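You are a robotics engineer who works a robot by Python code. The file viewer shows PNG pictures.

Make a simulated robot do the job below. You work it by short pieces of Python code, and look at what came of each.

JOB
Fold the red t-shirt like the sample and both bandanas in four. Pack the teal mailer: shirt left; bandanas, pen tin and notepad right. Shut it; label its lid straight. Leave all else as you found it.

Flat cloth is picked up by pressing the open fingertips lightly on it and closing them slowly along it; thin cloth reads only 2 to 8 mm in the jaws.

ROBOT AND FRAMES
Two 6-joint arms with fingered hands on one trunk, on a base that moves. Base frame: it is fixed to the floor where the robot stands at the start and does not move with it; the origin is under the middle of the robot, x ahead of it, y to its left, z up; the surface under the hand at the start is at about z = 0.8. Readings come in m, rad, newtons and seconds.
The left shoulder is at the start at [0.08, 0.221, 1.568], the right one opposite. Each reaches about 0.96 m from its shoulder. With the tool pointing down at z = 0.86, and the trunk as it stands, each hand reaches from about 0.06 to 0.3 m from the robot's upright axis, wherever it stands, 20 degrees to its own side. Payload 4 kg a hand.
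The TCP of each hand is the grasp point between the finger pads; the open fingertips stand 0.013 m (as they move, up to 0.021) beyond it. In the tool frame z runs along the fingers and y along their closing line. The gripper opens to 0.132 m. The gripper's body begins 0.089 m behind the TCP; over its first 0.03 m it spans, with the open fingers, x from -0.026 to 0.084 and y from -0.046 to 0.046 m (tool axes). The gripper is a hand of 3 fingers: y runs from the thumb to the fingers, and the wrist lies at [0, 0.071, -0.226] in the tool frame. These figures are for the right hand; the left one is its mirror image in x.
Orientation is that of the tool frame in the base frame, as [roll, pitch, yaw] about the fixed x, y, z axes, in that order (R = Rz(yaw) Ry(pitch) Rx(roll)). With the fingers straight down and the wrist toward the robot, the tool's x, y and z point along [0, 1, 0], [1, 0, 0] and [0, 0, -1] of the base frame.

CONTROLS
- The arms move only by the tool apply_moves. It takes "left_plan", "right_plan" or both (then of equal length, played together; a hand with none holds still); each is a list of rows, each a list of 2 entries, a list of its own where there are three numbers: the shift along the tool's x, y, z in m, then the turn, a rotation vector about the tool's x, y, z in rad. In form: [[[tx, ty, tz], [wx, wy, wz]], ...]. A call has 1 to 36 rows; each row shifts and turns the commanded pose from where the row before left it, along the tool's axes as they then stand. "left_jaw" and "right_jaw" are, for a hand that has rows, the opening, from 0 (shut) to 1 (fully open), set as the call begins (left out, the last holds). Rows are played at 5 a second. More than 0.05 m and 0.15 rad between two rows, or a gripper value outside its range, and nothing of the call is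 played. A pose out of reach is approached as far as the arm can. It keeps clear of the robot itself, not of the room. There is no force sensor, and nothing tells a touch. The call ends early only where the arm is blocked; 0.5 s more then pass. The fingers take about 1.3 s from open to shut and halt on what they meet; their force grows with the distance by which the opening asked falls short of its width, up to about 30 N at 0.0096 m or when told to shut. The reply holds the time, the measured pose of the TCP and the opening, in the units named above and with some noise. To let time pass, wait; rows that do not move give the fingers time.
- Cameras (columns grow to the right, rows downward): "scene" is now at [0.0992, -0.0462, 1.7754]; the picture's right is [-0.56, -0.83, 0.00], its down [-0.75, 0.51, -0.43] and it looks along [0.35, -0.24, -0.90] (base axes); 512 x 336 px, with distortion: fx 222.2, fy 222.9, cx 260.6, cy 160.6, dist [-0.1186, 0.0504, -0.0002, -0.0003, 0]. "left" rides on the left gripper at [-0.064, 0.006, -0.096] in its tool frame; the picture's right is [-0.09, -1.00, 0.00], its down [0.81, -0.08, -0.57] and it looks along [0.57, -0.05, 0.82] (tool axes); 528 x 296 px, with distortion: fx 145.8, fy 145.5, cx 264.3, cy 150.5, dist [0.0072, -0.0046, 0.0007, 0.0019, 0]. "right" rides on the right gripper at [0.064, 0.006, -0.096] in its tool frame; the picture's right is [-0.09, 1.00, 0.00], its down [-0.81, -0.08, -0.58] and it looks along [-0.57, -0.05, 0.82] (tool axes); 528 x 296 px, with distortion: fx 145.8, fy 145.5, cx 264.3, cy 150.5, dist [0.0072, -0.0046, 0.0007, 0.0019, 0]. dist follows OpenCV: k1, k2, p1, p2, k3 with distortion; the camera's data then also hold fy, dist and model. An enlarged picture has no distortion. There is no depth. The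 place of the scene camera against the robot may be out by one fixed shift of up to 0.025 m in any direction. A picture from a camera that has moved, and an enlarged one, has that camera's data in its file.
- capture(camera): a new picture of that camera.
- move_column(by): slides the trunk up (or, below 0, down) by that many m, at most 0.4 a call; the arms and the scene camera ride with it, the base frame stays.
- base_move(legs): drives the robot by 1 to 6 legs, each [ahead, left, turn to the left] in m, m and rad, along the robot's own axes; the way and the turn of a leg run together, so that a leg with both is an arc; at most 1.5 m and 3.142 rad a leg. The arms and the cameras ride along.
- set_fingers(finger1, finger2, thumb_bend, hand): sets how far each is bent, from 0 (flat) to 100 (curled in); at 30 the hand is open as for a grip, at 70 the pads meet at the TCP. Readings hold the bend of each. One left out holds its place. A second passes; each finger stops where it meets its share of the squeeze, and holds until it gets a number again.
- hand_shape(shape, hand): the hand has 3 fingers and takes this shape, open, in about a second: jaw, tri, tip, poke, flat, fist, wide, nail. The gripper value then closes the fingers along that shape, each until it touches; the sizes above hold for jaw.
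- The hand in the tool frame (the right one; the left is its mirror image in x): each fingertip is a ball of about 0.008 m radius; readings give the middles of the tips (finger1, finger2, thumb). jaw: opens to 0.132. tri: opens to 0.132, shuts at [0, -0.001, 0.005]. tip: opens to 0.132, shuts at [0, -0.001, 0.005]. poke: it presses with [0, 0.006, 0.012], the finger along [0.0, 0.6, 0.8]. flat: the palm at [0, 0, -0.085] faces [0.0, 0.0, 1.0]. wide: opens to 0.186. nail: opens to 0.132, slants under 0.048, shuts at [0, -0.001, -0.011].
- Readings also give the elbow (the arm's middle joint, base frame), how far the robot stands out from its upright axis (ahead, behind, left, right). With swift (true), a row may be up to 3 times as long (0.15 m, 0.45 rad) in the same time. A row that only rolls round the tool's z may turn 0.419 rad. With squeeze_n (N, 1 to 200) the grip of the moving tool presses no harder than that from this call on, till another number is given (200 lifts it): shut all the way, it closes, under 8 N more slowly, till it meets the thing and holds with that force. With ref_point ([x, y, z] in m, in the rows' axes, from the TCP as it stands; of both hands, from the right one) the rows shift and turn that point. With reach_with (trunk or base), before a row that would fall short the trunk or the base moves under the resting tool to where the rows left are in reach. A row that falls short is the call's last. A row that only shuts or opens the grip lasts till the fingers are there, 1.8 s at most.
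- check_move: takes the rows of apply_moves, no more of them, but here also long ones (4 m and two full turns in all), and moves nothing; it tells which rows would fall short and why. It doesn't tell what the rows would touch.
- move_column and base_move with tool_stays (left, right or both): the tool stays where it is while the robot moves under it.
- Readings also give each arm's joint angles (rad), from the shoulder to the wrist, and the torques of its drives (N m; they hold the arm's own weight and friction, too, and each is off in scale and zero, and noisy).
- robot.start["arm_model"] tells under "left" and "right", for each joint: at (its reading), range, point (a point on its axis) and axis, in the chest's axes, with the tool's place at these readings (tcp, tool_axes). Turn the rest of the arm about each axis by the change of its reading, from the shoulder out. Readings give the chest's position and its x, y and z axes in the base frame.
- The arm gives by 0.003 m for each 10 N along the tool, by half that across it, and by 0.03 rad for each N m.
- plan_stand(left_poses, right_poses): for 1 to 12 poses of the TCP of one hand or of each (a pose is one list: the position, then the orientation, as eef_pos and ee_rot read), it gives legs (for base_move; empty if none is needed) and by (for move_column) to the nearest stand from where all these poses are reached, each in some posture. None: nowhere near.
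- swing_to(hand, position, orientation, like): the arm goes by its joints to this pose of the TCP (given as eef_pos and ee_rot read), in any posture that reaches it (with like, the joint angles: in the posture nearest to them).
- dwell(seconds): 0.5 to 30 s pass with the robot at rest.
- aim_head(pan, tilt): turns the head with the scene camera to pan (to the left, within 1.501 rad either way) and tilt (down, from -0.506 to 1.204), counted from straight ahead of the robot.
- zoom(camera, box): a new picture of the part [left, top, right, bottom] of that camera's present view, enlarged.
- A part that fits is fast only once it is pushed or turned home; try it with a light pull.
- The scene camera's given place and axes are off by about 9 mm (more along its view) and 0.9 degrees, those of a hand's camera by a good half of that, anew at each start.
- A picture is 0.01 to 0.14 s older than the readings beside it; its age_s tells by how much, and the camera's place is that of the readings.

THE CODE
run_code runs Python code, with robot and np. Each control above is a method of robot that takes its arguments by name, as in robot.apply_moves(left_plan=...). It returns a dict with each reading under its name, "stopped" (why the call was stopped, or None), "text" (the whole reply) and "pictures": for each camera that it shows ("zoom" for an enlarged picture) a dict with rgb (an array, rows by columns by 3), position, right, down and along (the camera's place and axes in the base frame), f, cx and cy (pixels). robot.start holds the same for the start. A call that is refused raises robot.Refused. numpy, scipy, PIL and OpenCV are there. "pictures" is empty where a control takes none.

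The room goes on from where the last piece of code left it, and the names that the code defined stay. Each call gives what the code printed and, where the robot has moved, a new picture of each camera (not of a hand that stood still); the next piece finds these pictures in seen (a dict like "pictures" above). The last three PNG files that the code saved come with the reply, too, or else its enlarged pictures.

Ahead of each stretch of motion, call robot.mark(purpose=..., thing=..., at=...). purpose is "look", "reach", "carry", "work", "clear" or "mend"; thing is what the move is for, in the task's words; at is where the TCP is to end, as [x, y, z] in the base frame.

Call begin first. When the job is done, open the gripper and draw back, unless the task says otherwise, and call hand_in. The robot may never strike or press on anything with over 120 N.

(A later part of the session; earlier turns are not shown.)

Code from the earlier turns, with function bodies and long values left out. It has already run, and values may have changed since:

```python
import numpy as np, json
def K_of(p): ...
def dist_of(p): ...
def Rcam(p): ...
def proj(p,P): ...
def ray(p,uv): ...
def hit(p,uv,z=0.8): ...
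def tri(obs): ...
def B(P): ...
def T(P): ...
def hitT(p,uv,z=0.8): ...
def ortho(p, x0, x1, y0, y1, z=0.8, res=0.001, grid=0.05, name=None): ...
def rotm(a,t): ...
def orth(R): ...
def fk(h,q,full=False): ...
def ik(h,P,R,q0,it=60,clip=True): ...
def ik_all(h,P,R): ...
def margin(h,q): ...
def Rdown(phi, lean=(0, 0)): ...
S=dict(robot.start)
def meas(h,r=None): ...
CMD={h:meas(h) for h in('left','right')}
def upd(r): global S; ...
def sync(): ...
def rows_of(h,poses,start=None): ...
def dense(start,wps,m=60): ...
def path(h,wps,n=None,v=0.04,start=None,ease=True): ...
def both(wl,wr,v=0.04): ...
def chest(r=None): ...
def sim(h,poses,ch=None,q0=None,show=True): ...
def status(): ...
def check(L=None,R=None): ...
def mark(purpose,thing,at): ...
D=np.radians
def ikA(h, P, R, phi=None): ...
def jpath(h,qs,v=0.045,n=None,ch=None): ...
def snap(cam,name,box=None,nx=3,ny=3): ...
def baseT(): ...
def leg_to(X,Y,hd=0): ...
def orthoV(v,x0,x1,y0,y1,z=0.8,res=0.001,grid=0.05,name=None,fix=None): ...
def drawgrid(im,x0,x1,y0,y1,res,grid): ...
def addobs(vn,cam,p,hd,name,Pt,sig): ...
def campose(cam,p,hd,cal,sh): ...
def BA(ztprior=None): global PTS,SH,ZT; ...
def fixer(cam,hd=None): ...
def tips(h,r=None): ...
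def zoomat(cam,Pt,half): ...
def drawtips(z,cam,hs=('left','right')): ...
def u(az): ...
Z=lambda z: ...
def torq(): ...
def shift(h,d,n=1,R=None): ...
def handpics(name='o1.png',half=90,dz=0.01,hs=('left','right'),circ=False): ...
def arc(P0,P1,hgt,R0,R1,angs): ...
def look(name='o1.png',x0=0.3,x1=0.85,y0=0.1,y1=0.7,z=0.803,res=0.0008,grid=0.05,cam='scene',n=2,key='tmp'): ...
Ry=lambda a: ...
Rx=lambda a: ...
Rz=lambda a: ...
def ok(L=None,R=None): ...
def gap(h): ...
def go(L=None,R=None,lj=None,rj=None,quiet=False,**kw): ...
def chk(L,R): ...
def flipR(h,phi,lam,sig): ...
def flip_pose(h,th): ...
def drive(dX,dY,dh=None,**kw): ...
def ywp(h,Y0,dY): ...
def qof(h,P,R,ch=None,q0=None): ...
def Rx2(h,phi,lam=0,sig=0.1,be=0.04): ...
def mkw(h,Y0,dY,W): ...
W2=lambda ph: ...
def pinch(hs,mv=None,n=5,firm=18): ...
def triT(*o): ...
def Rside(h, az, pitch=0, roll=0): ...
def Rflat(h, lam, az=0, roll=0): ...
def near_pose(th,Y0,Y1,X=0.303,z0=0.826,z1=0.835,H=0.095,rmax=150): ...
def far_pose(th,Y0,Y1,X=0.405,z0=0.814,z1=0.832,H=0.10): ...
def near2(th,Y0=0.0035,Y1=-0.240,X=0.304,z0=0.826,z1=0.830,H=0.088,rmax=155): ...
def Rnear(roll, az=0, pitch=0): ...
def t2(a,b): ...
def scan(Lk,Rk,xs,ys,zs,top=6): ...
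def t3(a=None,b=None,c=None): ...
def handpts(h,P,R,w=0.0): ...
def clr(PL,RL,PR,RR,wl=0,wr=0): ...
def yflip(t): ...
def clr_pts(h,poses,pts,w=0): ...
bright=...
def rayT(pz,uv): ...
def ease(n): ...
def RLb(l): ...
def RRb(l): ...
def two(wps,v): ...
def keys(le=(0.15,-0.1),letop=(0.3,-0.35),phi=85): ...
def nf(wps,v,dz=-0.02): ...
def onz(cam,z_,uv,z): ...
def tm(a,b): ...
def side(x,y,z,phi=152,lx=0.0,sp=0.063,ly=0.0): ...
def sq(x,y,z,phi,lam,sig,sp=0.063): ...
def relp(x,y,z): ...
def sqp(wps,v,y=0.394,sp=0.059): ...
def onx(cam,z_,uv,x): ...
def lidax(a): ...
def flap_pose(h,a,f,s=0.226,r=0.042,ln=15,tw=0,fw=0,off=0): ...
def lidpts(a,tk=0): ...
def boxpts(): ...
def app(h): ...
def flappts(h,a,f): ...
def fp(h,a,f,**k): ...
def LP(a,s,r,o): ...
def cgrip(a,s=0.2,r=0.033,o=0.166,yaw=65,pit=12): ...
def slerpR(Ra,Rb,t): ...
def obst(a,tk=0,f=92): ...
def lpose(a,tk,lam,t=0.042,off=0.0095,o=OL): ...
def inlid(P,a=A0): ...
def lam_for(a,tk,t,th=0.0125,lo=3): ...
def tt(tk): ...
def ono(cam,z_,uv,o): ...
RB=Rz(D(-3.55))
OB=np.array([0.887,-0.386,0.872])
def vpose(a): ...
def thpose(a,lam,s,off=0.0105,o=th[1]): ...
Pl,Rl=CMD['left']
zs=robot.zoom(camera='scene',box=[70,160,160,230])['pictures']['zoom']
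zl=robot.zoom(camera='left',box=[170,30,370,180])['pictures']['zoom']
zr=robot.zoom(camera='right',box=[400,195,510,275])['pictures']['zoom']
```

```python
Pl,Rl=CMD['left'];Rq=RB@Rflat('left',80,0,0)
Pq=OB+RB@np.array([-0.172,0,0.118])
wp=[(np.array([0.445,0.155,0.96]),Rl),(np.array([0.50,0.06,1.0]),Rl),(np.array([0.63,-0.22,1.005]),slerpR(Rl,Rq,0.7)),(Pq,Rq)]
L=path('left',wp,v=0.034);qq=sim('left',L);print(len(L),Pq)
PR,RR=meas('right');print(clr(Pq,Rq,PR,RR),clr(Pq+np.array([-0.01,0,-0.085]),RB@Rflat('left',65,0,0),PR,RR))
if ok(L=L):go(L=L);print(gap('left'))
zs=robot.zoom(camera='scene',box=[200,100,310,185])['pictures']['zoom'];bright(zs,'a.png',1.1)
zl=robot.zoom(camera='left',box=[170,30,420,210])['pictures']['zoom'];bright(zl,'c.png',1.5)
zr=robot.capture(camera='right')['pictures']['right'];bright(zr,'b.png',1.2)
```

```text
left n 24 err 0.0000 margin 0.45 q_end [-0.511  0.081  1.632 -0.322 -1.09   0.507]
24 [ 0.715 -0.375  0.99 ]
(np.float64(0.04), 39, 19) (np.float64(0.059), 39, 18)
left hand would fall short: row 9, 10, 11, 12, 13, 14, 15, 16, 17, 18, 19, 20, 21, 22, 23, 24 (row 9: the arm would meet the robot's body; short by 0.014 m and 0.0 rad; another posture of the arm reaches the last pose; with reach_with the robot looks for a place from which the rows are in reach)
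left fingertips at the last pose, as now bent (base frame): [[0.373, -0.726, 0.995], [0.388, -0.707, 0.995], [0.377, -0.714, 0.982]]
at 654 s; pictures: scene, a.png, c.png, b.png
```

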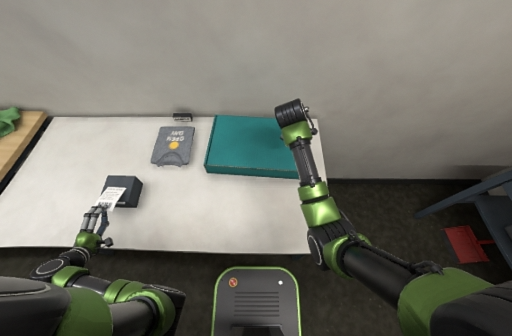

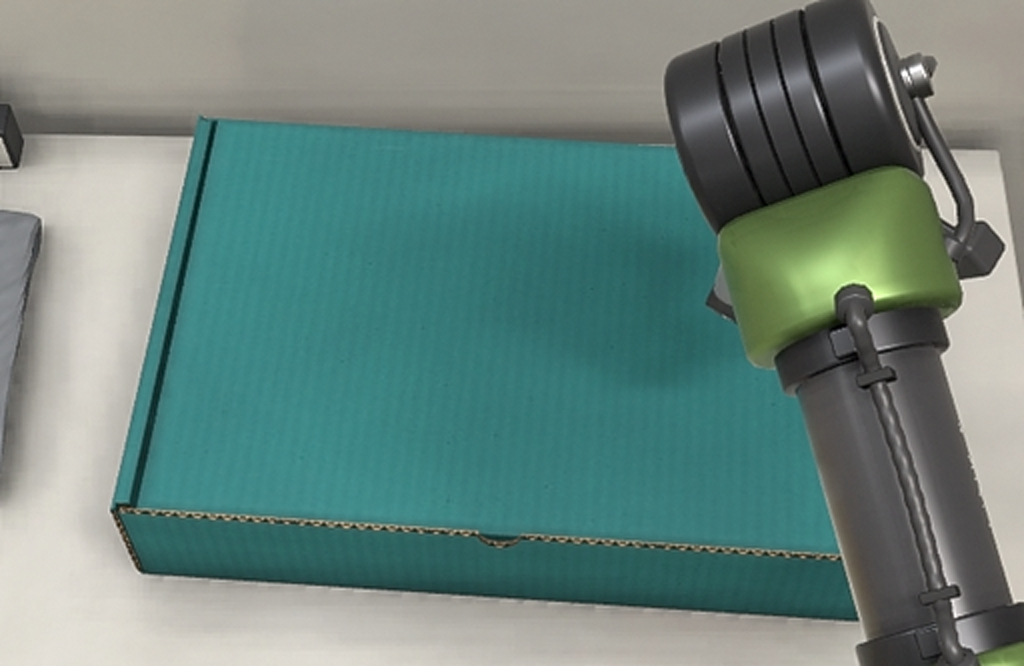

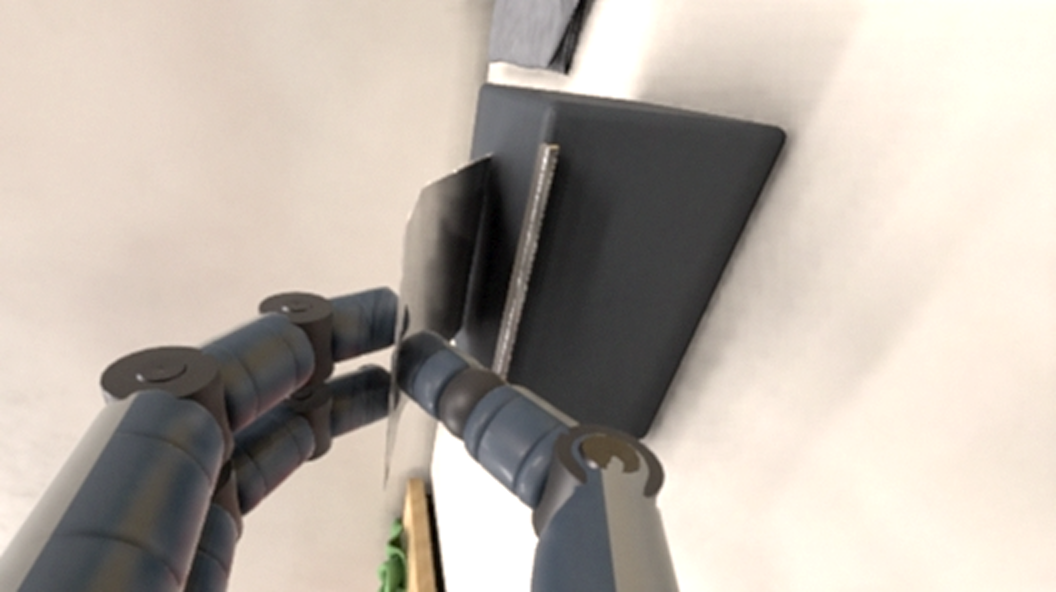

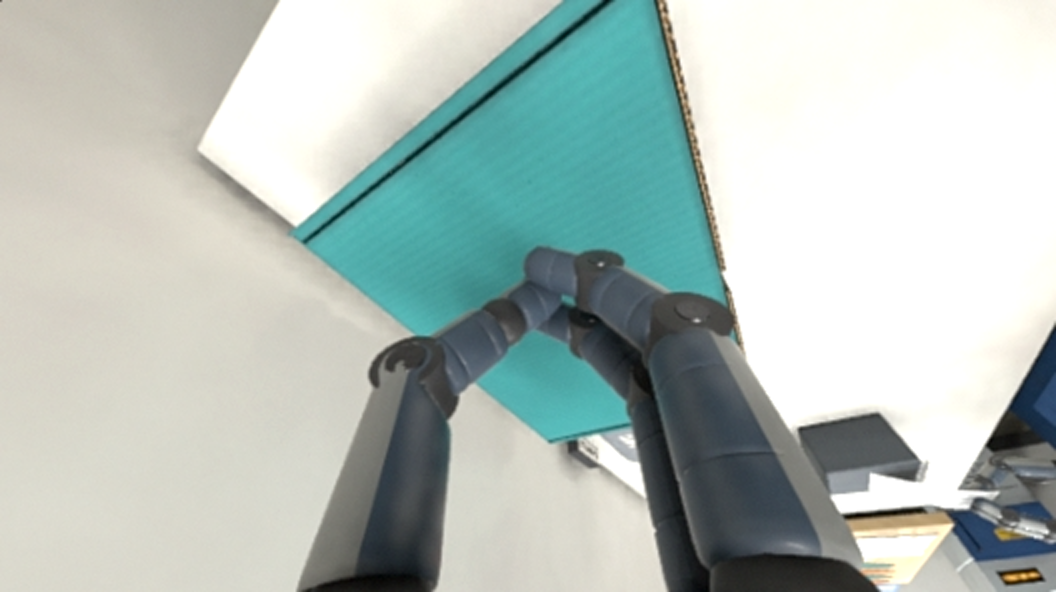

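```python
wp=[(np.array([0.45,0.16,0.97]),Rl),(np.array([0.57,0.11,1.0]),Rl),(np.array([0.69,-0.12,1.0]),slerpR(Rl,Rq,0.6)),(Pq,Rq)]
L=path('left',wp,v=0.036);qq=sim('left',L)
Pw=np.array([0.785,-0.49,0.95]);Rw=RB@Rdown(D(178),(0.08,0.2))
R=[CMD['right']]*(len(L)-10)+path('right',[(Pw,Rw)],n=10);sim('right',R)
print(clr(Pq,Rq,Pw,Rw))
if ok(L,R):go(L,R);print(gap('left'))
zs=robot.zoom(camera='scene',box=[200,100,310,185])['pictures']['zoom'];bright(zs,'a.png',1.1)
zl=robot.zoom(camera='left',box=[170,30,420,210])['pictures']['zoom'];bright(zl,'c.png',1.5)
zr=robot.capture(camera='right')['pictures']['right'];bright(zr,'b.png',1.2)
```

```text
left n 25 err 0.0000 margin 0.51 q_end [-0.511  0.081  1.632 -0.322 -1.09   0.507]
right n 25 err 0.0000 margin 0.17 q_end [-0.138  0.49   1.248 -0.018 -0.946 -2.828]
(np.float64(0.075), 12, 19)
left P [0.7128, -0.3768, 0.9882] dP(mm) [-2.5 -1.4 -1.8] dR [ 0.001 -0.002  0.001] w 0.0002 q [-0.517  0.058  1.658 -0.326 -1.089  0.513]
right P [0.7853, -0.4895, 0.95] dP(mm) [0.3 0.5 0. ] dR [-0.005  0.002  0.   ] w 0.0002 q [-0.148  0.478  1.274 -0.033 -0.958 -2.817]
t 659.9 stopped None chest [ 0.073 -0.384  1.459]
[12.9 13.2]
at 660 s; pictures: scene, right, left, a.png, c.png, b.png
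```

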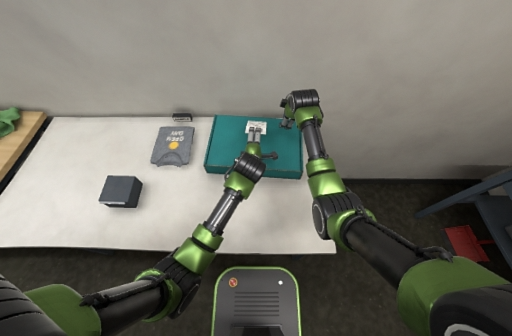

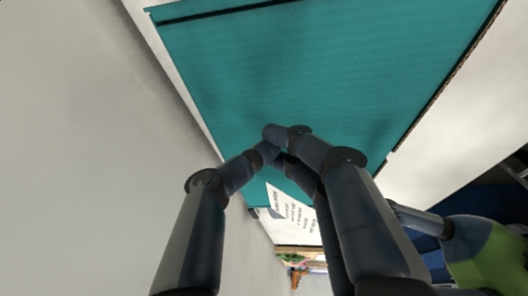

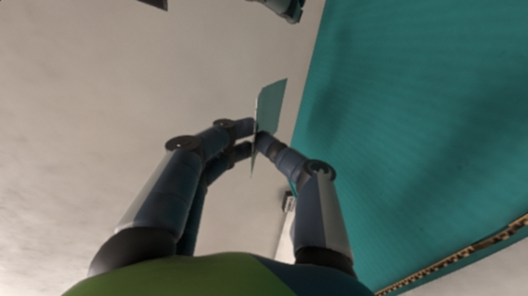

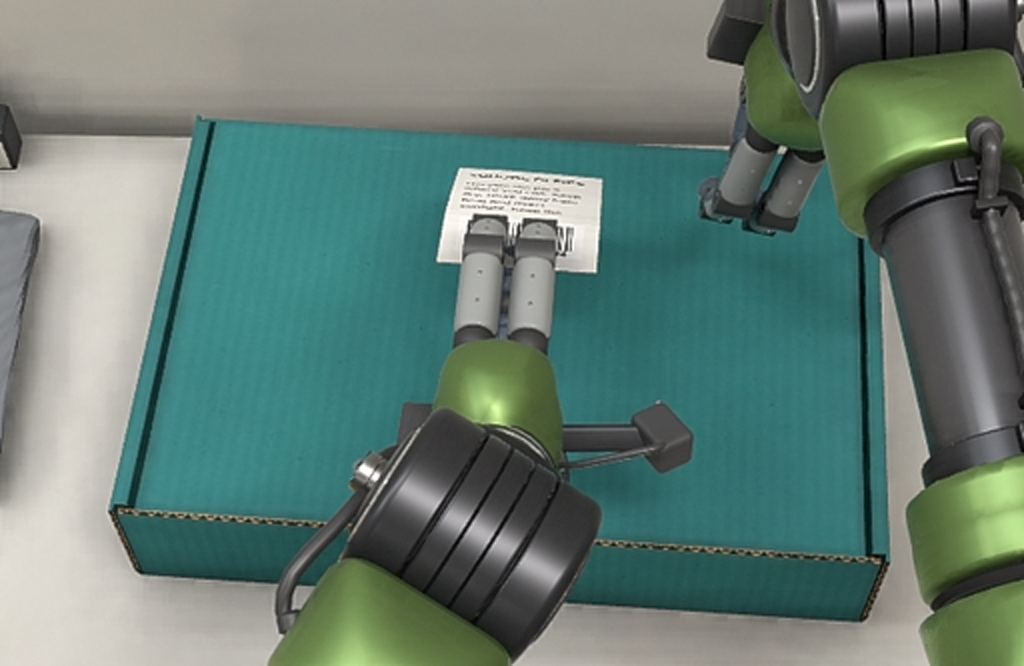

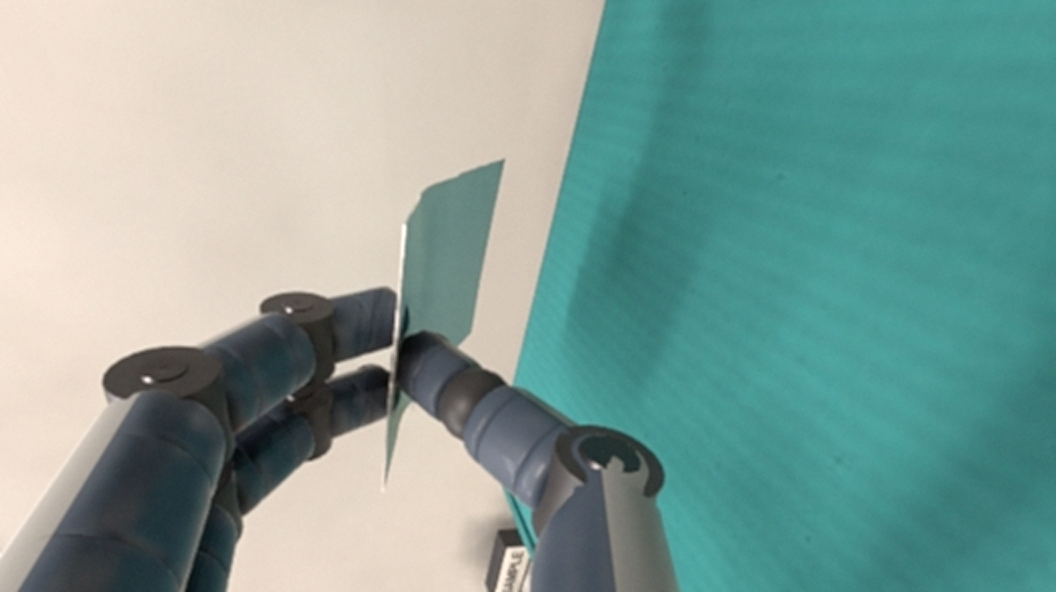

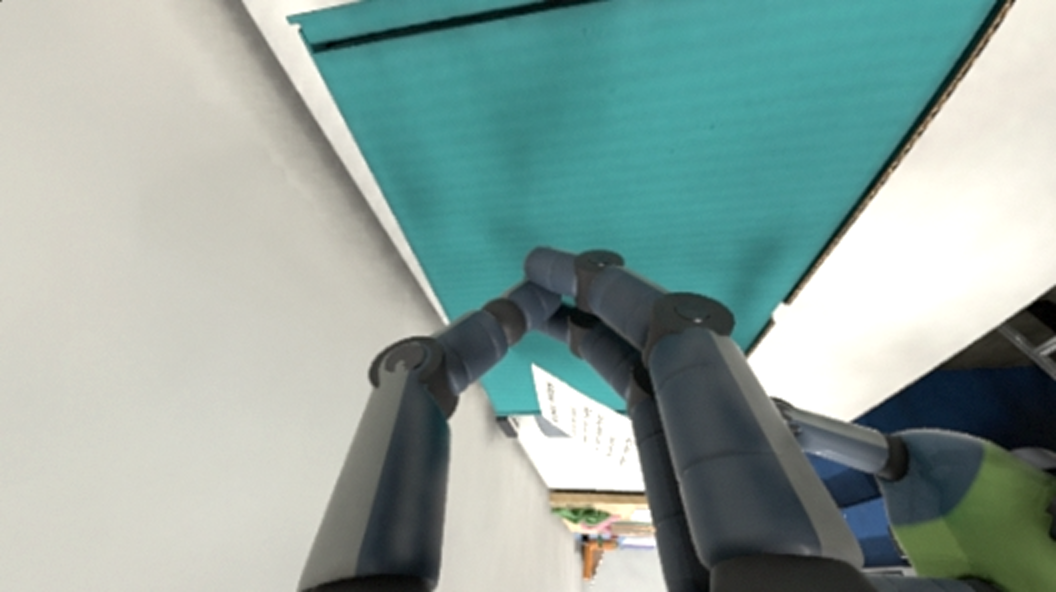

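```python
fR=t3((603,178),(532,364),(504,159));fL=t3((459,167),None,(472,335));nR=t3((598,273),None,(404,226));nL=t3((437,262),None,(384,491))
c={k:onz('scene',zs,(u_/2,v_/2),0.873) for k,(u_,v_) in dict(BL=(198,118),FL=(111,508),FR=(889,559),lidBL=(217,121),lidFL=(138,506),lidFR=(865,554),lidB=(680,146)).items()}
for k in c:print(k,np.round(c[k],4))
def yawY(a,b):d=a-b;return np.degrees(np.arctan2(-d[0],d[1]))
def yawX(a,b):d=a-b;return np.degrees(np.arctan2(d[1],d[0]))
print('box',yawY(c['FL'],c['FR']),yawX(c['BL'],c['FL']),yawY(c['lidBL'],c['lidB']))
print('label',yawY(fL,fR),yawY(nL,nR),yawX(fL,nL),yawX(fR,nR))
Pm,Rm=meas('left');print([np.round(Rm.T@(p-Pm),4) for p in (nL,nR,fL,fR)])
```

```text
[ 0.802 -0.422  0.938] [array([-1.6,  0.9]), array([-0.3,  0.1]), array([-0.3, -2.5])]
[ 0.808 -0.346  0.939] [array([-1.2,  0.9]), array([-0.6, -1.6])]
[ 0.702 -0.417  0.99 ] [array([-1.6,  0.5]), array([-0.8, -4.5])]
[ 0.708 -0.341  0.99 ] [array([-0.1,  0.2]), array([-0.2, -0.3])]
BL [ 0.9   -0.188  0.873]
FL [ 0.637 -0.171  0.873]
FR [ 0.611 -0.569  0.873]
lidBL [ 0.898 -0.2    0.873]
lidFL [ 0.639 -0.185  0.873]
lidFR [ 0.614 -0.557  0.873]
lidB [ 0.882 -0.472  0.873]
box -3.8165569654615554 -3.767992105289715 -3.343814285900661
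label -4.550129667124572 -4.695187631162454 -2.648386667416615 -3.129473794555515
[array([ 0.035,  0.   , -0.007]), array([-0.04 ,  0.   , -0.009]), array([ 0.036, -0.033,  0.1  ]), array([-0.04 , -0.033,  0.099])]
at 660 s; pictures: none, as the robot has not moved
```

```python
RB=Rz(D(-3.7));oL=RB@np.array([0,1.,0]);CL=np.array([0.7555,-0.3785,0.8735])
def BX(x,y,z):return CL+RB@np.array([x,y,z])
errL=np.array([-0.002,-0.0012,-0.0005])
def lay(p,back,h):return BX(0.057-back,0.002,h)-errL,RB@Rflat('left',90-p,0,0)
L=path('left',[lay(13,0.089,0.075),lay(14,0.0888,0.057)],n=5)+[lay(18.5,0.0938,0.050),lay(23,0.0976,0.044),lay(28,0.0995,0.038),lay(32,0.1004,0.034)]
sim('left',L);print(clr(*L[-1],*meas('right')))
if ok(L=L):
    mark('carry','label',L[-1][0]);go(L=L);print(gap('left'),np.round(tips('left'),4))
zs=robot.zoom(camera='scene',box=[200,100,310,185])['pictures']['zoom'];bright(zs,'a.png',1.1)
zl=robot.zoom(camera='left',box=[170,30,420,210])['pictures']['zoom'];bright(zl,'c.png',1.5)
zr=robot.capture(camera='right')['pictures']['right'];bright(zr,'b.png',1.2)
```

```text
left n 9 err 0.0000 margin 0.65 q_end [-0.452  0.208  1.437 -0.121 -1.356  0.397]
(np.float64(0.087), 15, 15)
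left P [0.7128, -0.3751, 0.9075] dP(mm) [-1.5 -2.6 -0.5] dR [-0.001 -0.001 -0.004] w 0.0002 q [-0.456  0.194  1.457 -0.12  -1.36   0.398]
right P [0.7858, -0.4893, 0.9499] dP(mm) [ 0.8  0.7 -0.1] dR [-0.005  0.002  0.   ] w 0.0002 q [-0.15   0.478  1.274 -0.035 -0.958 -2.815]
t 662.2 stopped None chest [ 0.073 -0.385  1.459]
[12.9 13.2] [[ 0.719 -0.387  0.91 ]
 [ 0.721 -0.363  0.91 ]
 [ 0.712 -0.375  0.9  ]]
at 662 s; pictures: scene, left, a.png, c.png, b.png
```

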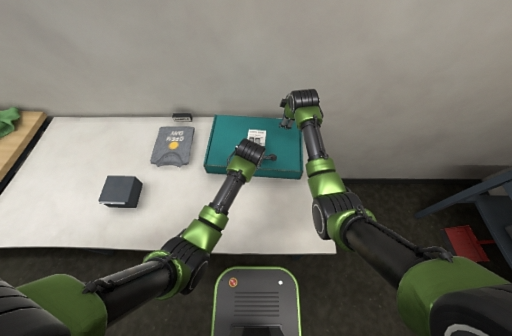

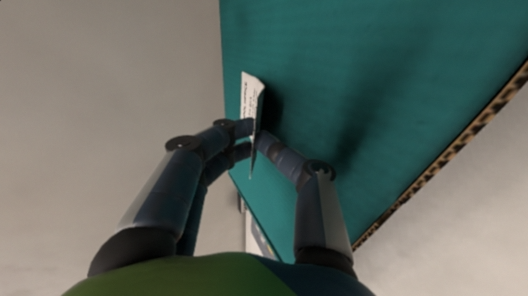

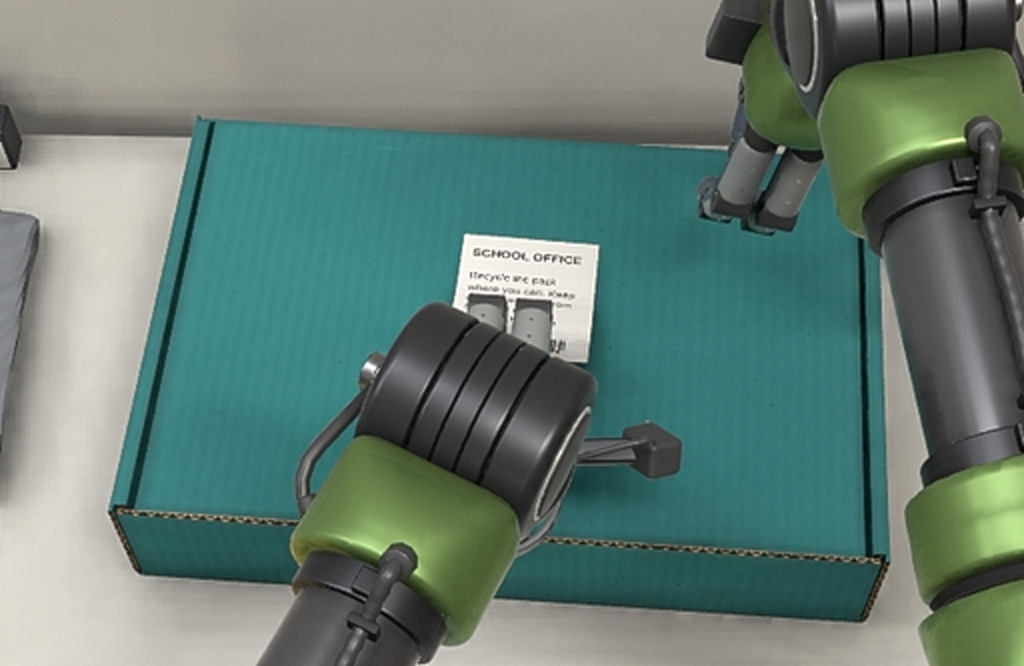

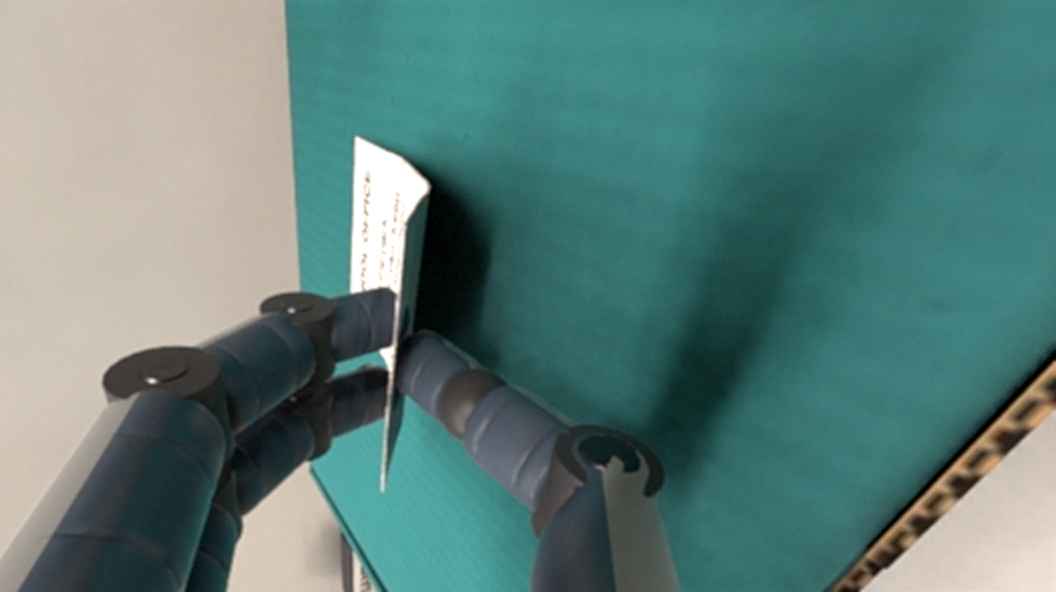

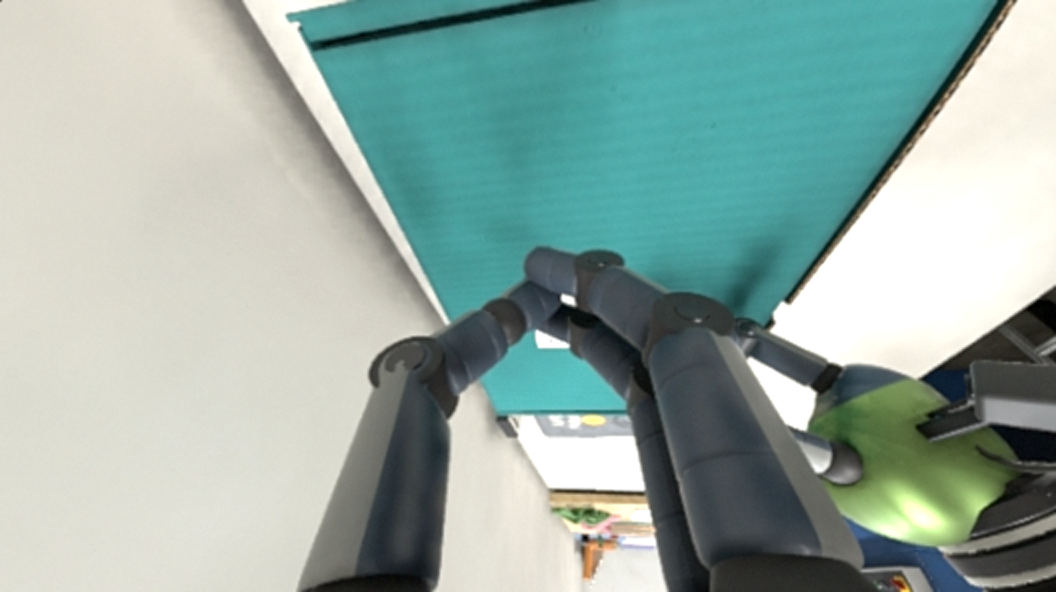

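```python
fR=t3((599,245),None,(356,136))
a_=onz('scene',zs,(465/2,234/2),0.874);b_=onz('scene',zs,(599/2,245/2),0.874);print(a_,b_,yawY(a_,b_),RB.T@((a_+b_)/2-CL))
a2=onz('left',zl,(349/2,285/2),0.874);b2=onz('left',zl,(356/2,136/2),0.874);print(a2,b2,yawY(a2,b2))
for uv in [(402,157),(430,184),(405,225)]:
    o_,d_=rayT(fixer('left')(zl),(uv[0]/2,uv[1]/2));t=((fR-o_)@oL)/(d_@oL);print(uv,np.round(RB.T@(o_+t*d_-CL),4))
```

```text
[ 0.807 -0.423  0.875] [array([-0.9,  0.2]), array([-0.3, -1.6])]
[ 0.815 -0.348  0.874] [ 0.808 -0.424  0.874] -5.275021623838076 [ 0.057 -0.004  0.   ]
[ 0.818 -0.361  0.874] [ 0.808 -0.422  0.874] -8.905483615289988
(402, 157) [ 0.006 -0.041  0.008]
(430, 184) [-0.029 -0.041  0.02 ]
(405, 225) [-0.059 -0.041  0.044]
at 662 s; pictures: none, as the robot has not moved
```

```python
z3=robot.zoom(camera='scene',box=[238,122,278,152])['pictures']['zoom'];bright(z3,'a.png',1.0)
def edge_pts(z,p0,p1,half=5,n=25,ch=0):
    from scipy.ndimage import map_coordinates
    im=z['rgb'][:,:,ch].astype(float);p0=np.array(p0,float);p1=np.array(p1,float);t=(p1-p0)/np.linalg.norm(p1-p0);nn=np.array([-t[1],t[0]]);out=[]
    for s in np.linspace(0,1,n):
        c=p0+s*(p1-p0);k=np.arange(-half,half+.01,0.1);pr=map_coordinates(im,[c[1]+k*nn[1],c[0]+k*nn[0]],order=3)
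        g=np.abs(np.gradient(pr))**4;out.append(c+nn*(g*k).sum()/g.sum())
    return np.array(out)
def line_az(z,p0,p1,zz=0.874,**k):
    P=np.array([onz('scene',z,uv,zz) for uv in edge_pts(z,p0,p1,**k)])[:,:2];m=P.mean(0);v=np.linalg.svd(P-m)[2][0];az=np.degrees(np.arctan2(v[1],v[0]));return round((az+45)%90-45,2),np.round(m,4)
print('label far',line_az(zs,(470/2,234.5/2),(594/2,244.5/2),half=3))
print('lid back',line_az(zs,(230/2,121.5/2),(690/2,146/2),half=3))
print('box right',line_az(zs,(884/2,290/2),(888/2,540/2),half=2.5))
print('box left',line_az(zs,(195/2,135/2),(116/2,485/2),half=3))
```

```text
label far (np.float64(-5.42), array([ 0.812, -0.386]))
lid back (np.float64(-3.82), array([ 0.89 , -0.343]))
box right (np.float64(-3.83), array([ 0.698, -0.575]))
box left (np.float64(-3.84), array([ 0.764, -0.178]))
at 662 s; pictures: a.png
```

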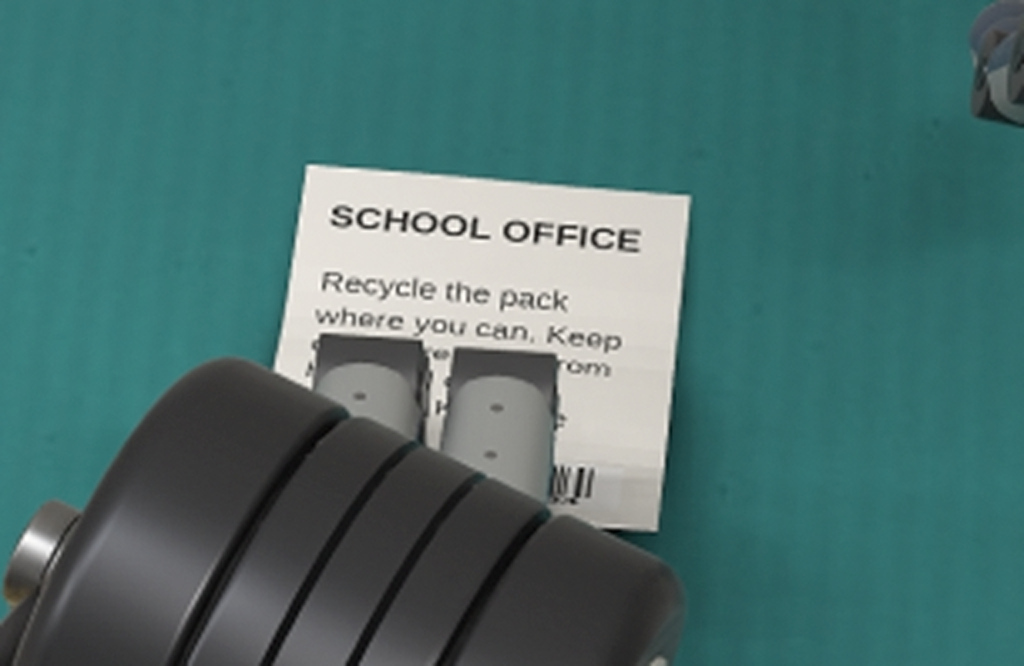

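```python
Pl,Rl=CMD['left']
go(L=path('left',[(Pl+np.array([0,0.0005,0]),Rz(D(1.7))@Rl)],n=2,ease=False),quiet=True)
z3=robot.zoom(camera='scene',box=[238,122,278,152])['pictures']['zoom'];bright(z3,'a.png',1.0)
print('label far',line_az(z3,(320/2,166/2),(672/2,192/2),half=8))
```

```text
label far (np.float64(-4.21), array([ 0.812, -0.385]))
at 663 s; pictures: scene, a.png
```

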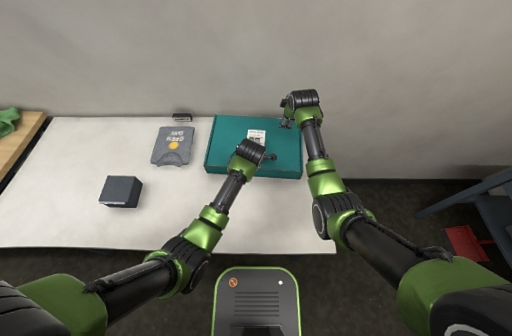

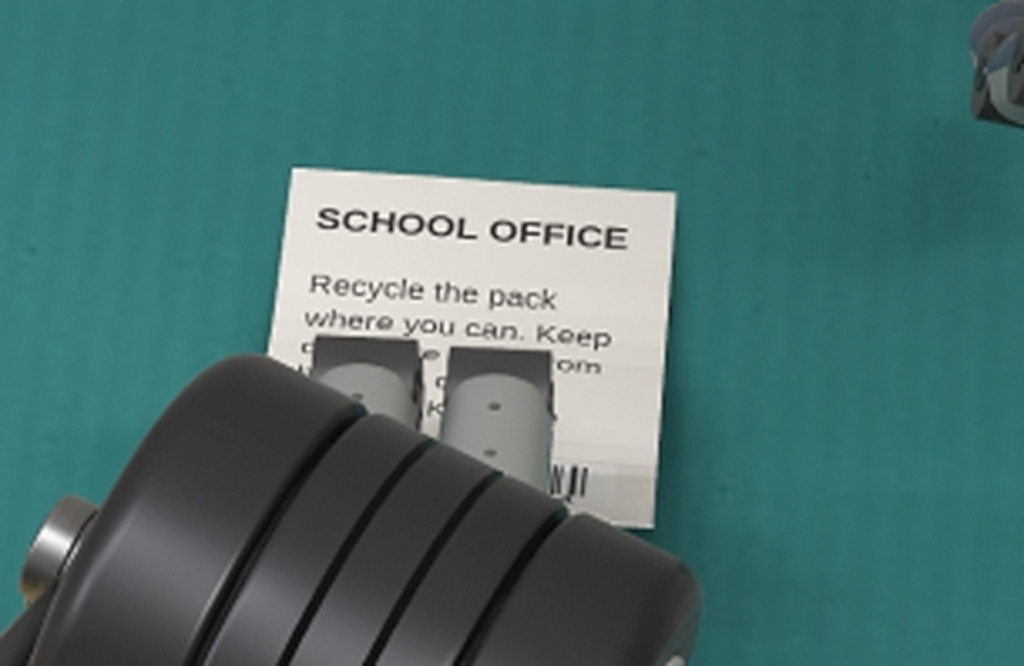

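```python
print(S['right_fingertips'])
RB=Rz(D(-3.85));oL=RB@np.array([0,1.,0]);CL=np.array([0.755,-0.380,0.8738])
Rp=RB@Rdown(D(180),(0,0));tz=max(f[2] for f in S['right_fingertips'])+0.008
def press(x,h,y=0):return BX(x,y,tz+h),Rp
R=path('right',[(BX(0.044,-0.045,0.058),slerpR(Rw,Rp,0.7)),press(0.044,0.018),press(0.044,0.004)],v=0.03)+[press(0.044,0.0),press(0.044,-0.002)]
sim('right',R);PL,RL=meas('left');print([clr(PL,RL,P,R_)[0] for P,R_ in R[-4:]])
if ok(R=R) and min(clr(PL,RL,P,R_)[0] for P,R_ in R)>0.008:
    mark('work','label',R[-1][0]);go(R=R);print(np.round(tips('right'),4),S['right_joint torques'])
zl=robot.zoom(camera='left',box=[170,30,420,210])['pictures']['zoom'];bright(zl,'c.png',1.5)
```

```text
[[0.0119, 0.0027, 0.0029], [-0.0119, 0.0011, 0.0043], [0.0004, 0.0, 0.001]]
right n 9 err 0.0000 margin 0.20 q_end [-0.372  0.821  0.5   -0.426 -0.717 -2.467]
[np.float64(0.027), np.float64(0.023), np.float64(0.021), np.float64(0.021)]
left P [0.7126, -0.3729, 0.9077] dP(mm) [-1.7 -0.9 -0.3] dR [-0.002 -0.001 -0.005] w 0.0002 q [-0.463  0.199  1.452 -0.131 -1.363  0.433]
right P [0.8009, -0.3819, 0.8878] dP(mm) [2.  1.  3.7] dR [-0.001 -0.001 -0.   ] w 0.0002 q [-0.377  0.81   0.538 -0.426 -0.74  -2.47 ]
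t 664.9 stopped None chest [ 0.073 -0.384  1.459]
[[ 0.797 -0.394  0.885]
 [ 0.801 -0.37   0.885]
 [ 0.801 -0.382  0.887]] [-0.11, 19.58, -1.07, 6.49, -0.31, 0.3, 0.06]
at 665 s; pictures: scene, right, c.png
```

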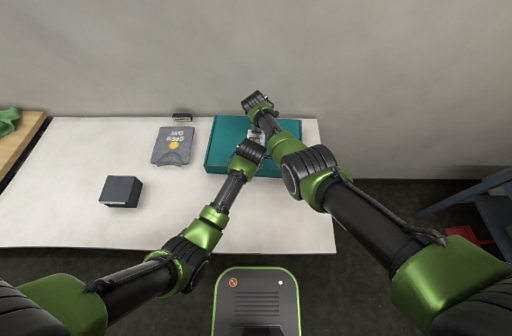

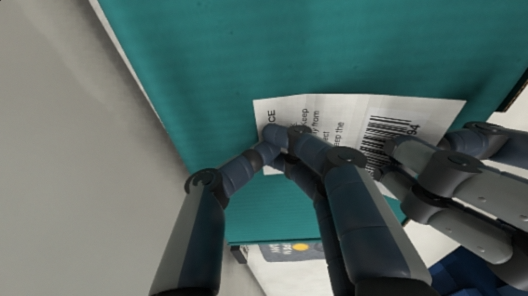

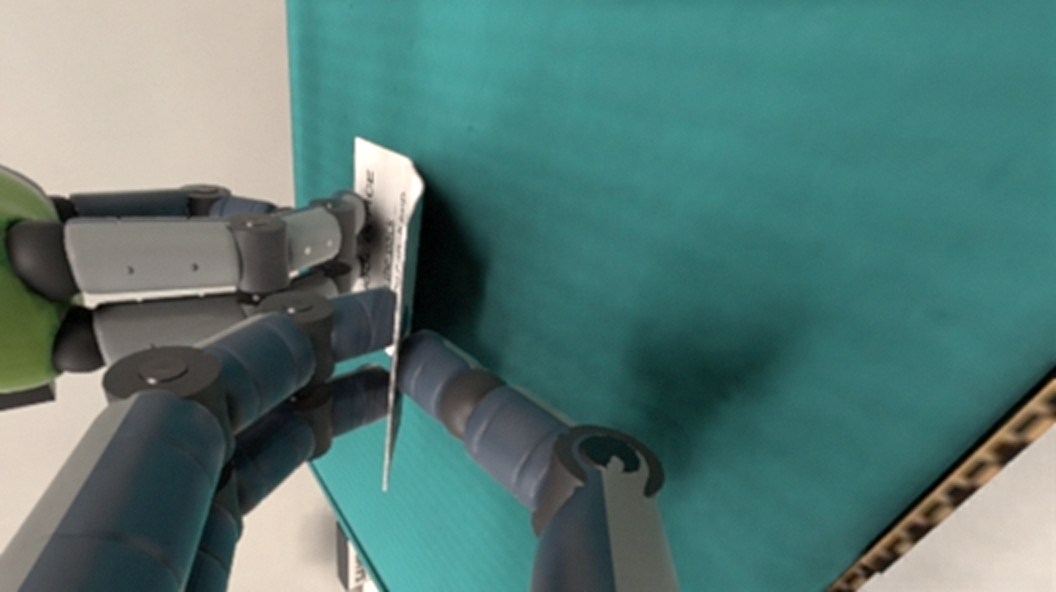

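```python
go(R=shift('right',[0,0,-0.0025],2),quiet=True);print(np.round(tips('right'),4),S['right_joint torques'])
Pl,Rl=CMD['left']
mark('clear','label',Pl+np.array([-0.12,0.1,0.06]))
go(L=path('left',[(Pl+np.array([0,0,0.002]),Rl)],n=2,ease=False),lj=0.012/0.132,quiet=True);print(gap('left'))
L=path('left',[(Pl+RB@np.array([-0.03,0,0.004]),Rl),(Pl+RB@np.array([-0.055,0.012,0.014]),Rl)],n=4)
if ok(L=L):go(L=L)
zl=robot.zoom(camera='left',box=[170,30,420,210])['pictures']['zoom'];bright(zl,'c.png',1.5)
zr=robot.zoom(camera='right',box=[200,50,528,230])['pictures']['zoom'];bright(zr,'b.png',1.2)
```

```text
[[ 0.797 -0.394  0.885]
 [ 0.801 -0.37   0.885]
 [ 0.801 -0.382  0.887]] [-1.27, 17.53, -1.19, 5.01, -0.12, 0.6, 0.23]
[32.2 33. ]
left P [0.6593, -0.3576, 0.9205] dP(mm) [-0.9 -1.3 -1.5] dR [-0.002  0.002 -0.007] w 0.012 q [-0.487  0.052  1.676 -0.136 -1.443  0.449]
right P [0.8032, -0.3809, 0.8856] dP(mm) [4.3 2.  4. ] dR [-0.001 -0.007 -0.001] w 0.0002 q [-0.379  0.82   0.511 -0.438 -0.724 -2.457]
t 669.7 stopped None chest [ 0.071 -0.385  1.459]
at 670 s; pictures: scene, left, c.png, b.png
```

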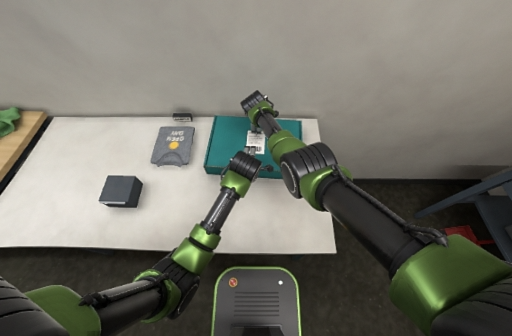

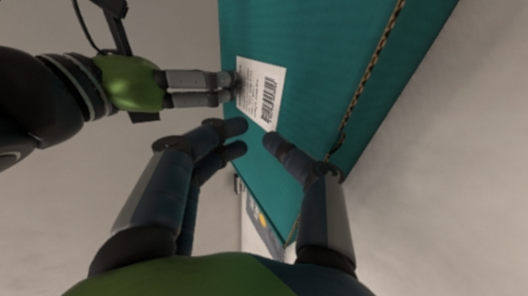

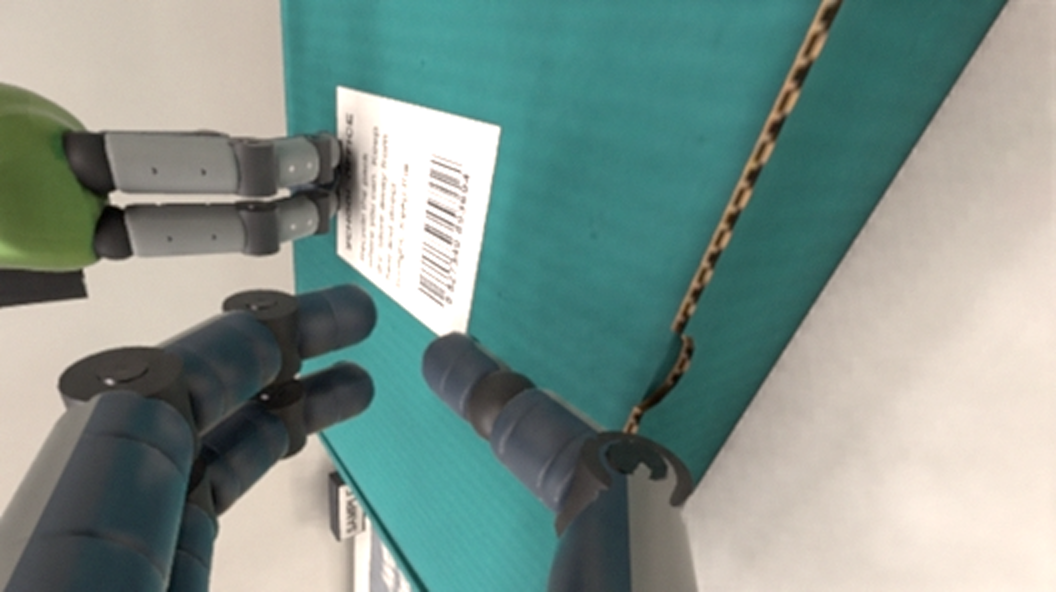

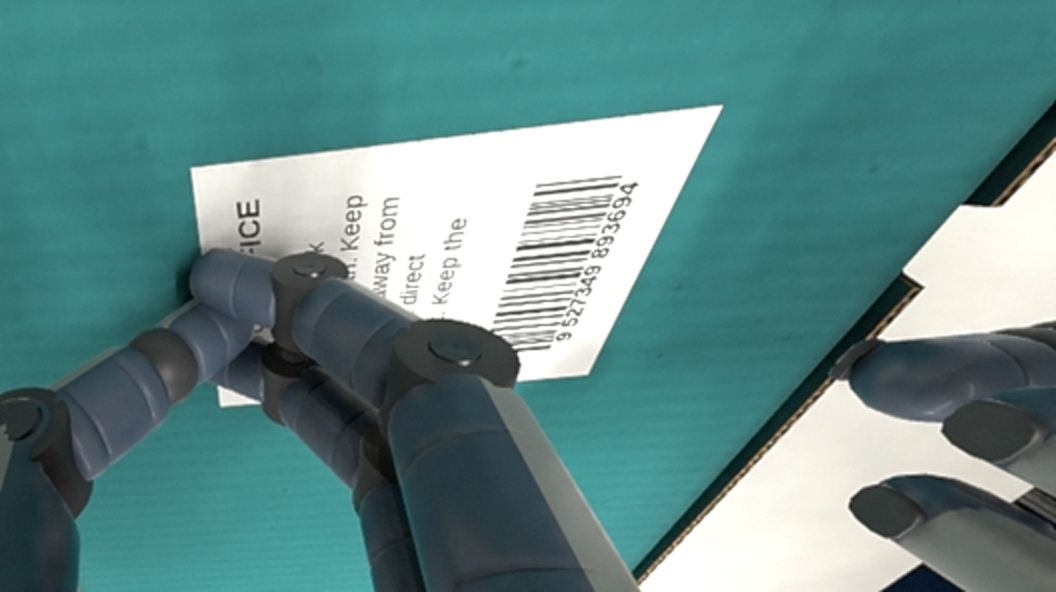

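```python
Rp2=RB@Rdown(D(180),(-0.022,0))
def dab(x,z):return np.array([*BX(x-0.002,-0.001,0)[:2],z]),Rp2
Pr,Rr=CMD['right'];Pl,Rl=CMD['left']
R=[(Pr+np.array([0,0,0.012]),Rr),dab(0.025,0.906),dab(0.004,0.903),dab(0,0.893),dab(0,0.8865),dab(0,0.8826),dab(0,0.8826)]
Pe=np.array([0.60,-0.12,1.03]);Re_=Rflat('left',55,10,0)
L=path('left',[(Pl+np.array([-0.035,0.04,0.03]),Rl),(np.array([0.60,-0.22,0.99]),slerpR(Rl,Re_,0.6))],n=7)
print(min(clr(a[0],a[1],b[0],b[1],0.012,0.028)[0] for a,b in zip(L,R)))
if ok(L,R):
    mark('work','label',R[-1][0]);go(L,R,rj=0.028/0.132);print(np.round(tips('right'),4),S['right_joint torques'])
    R=[dab(0,0.894),dab(-0.012,0.90),dab(-0.0225,0.894),dab(-0.0225,0.8865),dab(-0.0225,0.8826),dab(-0.0225,0.8826)]
    L=path('left',[(Pe,Re_)],n=6)
    if ok(L,R):
        mark('work','label',R[-1][0]);go(L,R,lj=0.8);print(np.round(tips('right'),4),S['right_joint torques'])
```

```text
0.067
left P [0.5992, -0.2217, 0.9899] dP(mm) [-0.8 -1.7 -0.1] dR [ 0.004 -0.    -0.001] w 0.012 q [-0.136 -0.175  2.126 -0.01  -1.669  0.014]
right P [0.7556, -0.3803, 0.8891] dP(mm) [2.6 0.6 6.5] dR [-0.003 -0.013 -0.003] w 0.0269 q [-0.407  0.609  0.904 -0.379 -0.918 -2.527]
t 672.2 stopped None chest [ 0.07  -0.385  1.459]
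[[ 0.732 -0.39   0.884]
 [ 0.735 -0.367  0.884]
 [ 0.776 -0.381  0.885]] [-1.18, 11.68, -1.25, 3.77, 0.19, -0.21, 0.08]
left P [0.5972, -0.1233, 1.029] dP(mm) [-2.8 -3.3 -1. ] dR [-0.003  0.003  0.004] w 0.1057 q [ 0.211 -0.115  2.199  0.103 -1.84  -0.342]
right P [0.7329, -0.3778, 0.8884] dP(mm) [2.4 1.5 5.8] dR [-0.006 -0.008 -0.003] w 0.0283 q [-0.424  0.532  1.037 -0.375 -0.977 -2.531]
t 674.0 stopped None chest [ 0.071 -0.383  1.458]
[[ 0.709 -0.388  0.883]
 [ 0.712 -0.365  0.883]
 [ 0.755 -0.38   0.885]] [-2.22, 12.51, -1.08, 5.1, 0.47, -0.18, 0.19]
at 674 s; pictures: scene, right, left
```

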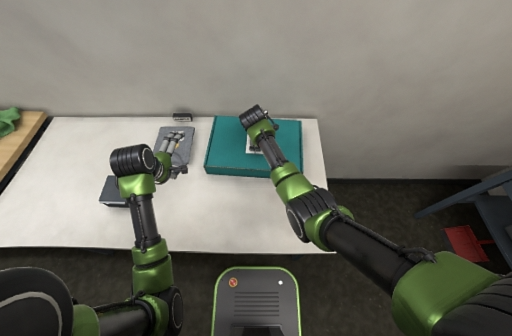

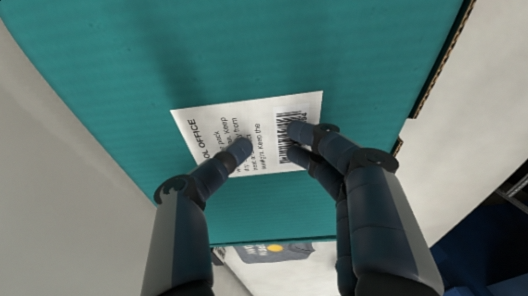

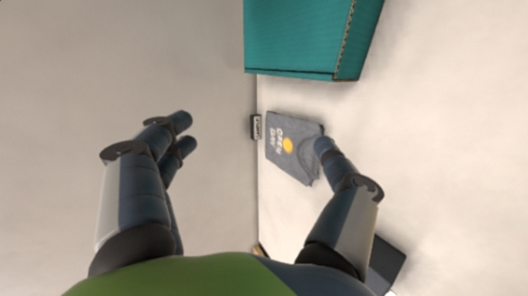

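```python
Pr,Rr=CMD['right'];Pe=np.array([0.58,-0.62,1.02]);Re_=Rdown(D(150),(0.25,0.2))
R1=[(Pr+np.array([0,0,0.015]),Rr),(Pr+np.array([-0.003,-0.006,0.045]),Rr)]
R2=path('right',[(np.array([0.68,-0.47,0.985]),slerpR(Rr,Re_,0.4)),(Pe,Re_)],start=R1[-1]);sim('right',R1+R2)
if ok(R=R1+R2):
    mark('clear','label',Pe);go(R=R1,quiet=True);go(R=R2,rj=0.8)
look('a.png',0.58,0.94,-0.63,-0.13,0.874,res=0.0005,grid=0.05)
zs=robot.zoom(camera='scene',box=[200,100,310,185])['pictures']['zoom'];bright(zs,'b.png',1.1)
zl=robot.zoom(camera='left',box=[230,0,400,100])['pictures']['zoom'];bright(zl,'c.png',1.5)
```

```text
right n 11 err 0.0000 margin 0.37 q_end [ 0.08  -0.084  2.196 -0.123 -1.263 -2.603]
left P [0.597, -0.1236, 1.0288] dP(mm) [-3.  -3.6 -1.2] dR [-0.002  0.003  0.006] w 0.1057 q [ 0.209 -0.115  2.199  0.101 -1.84  -0.34 ]
right P [0.5805, -0.6194, 1.0199] dP(mm) [ 0.5  0.6 -0.1] dR [ 0.     0.001 -0.   ] w 0.1049 q [ 0.07  -0.091  2.21  -0.131 -1.272 -2.595]
t 677.4 stopped None chest [ 0.072 -0.384  1.459]
at 677 s; pictures: scene, right, a.png, b.png, c.png
```

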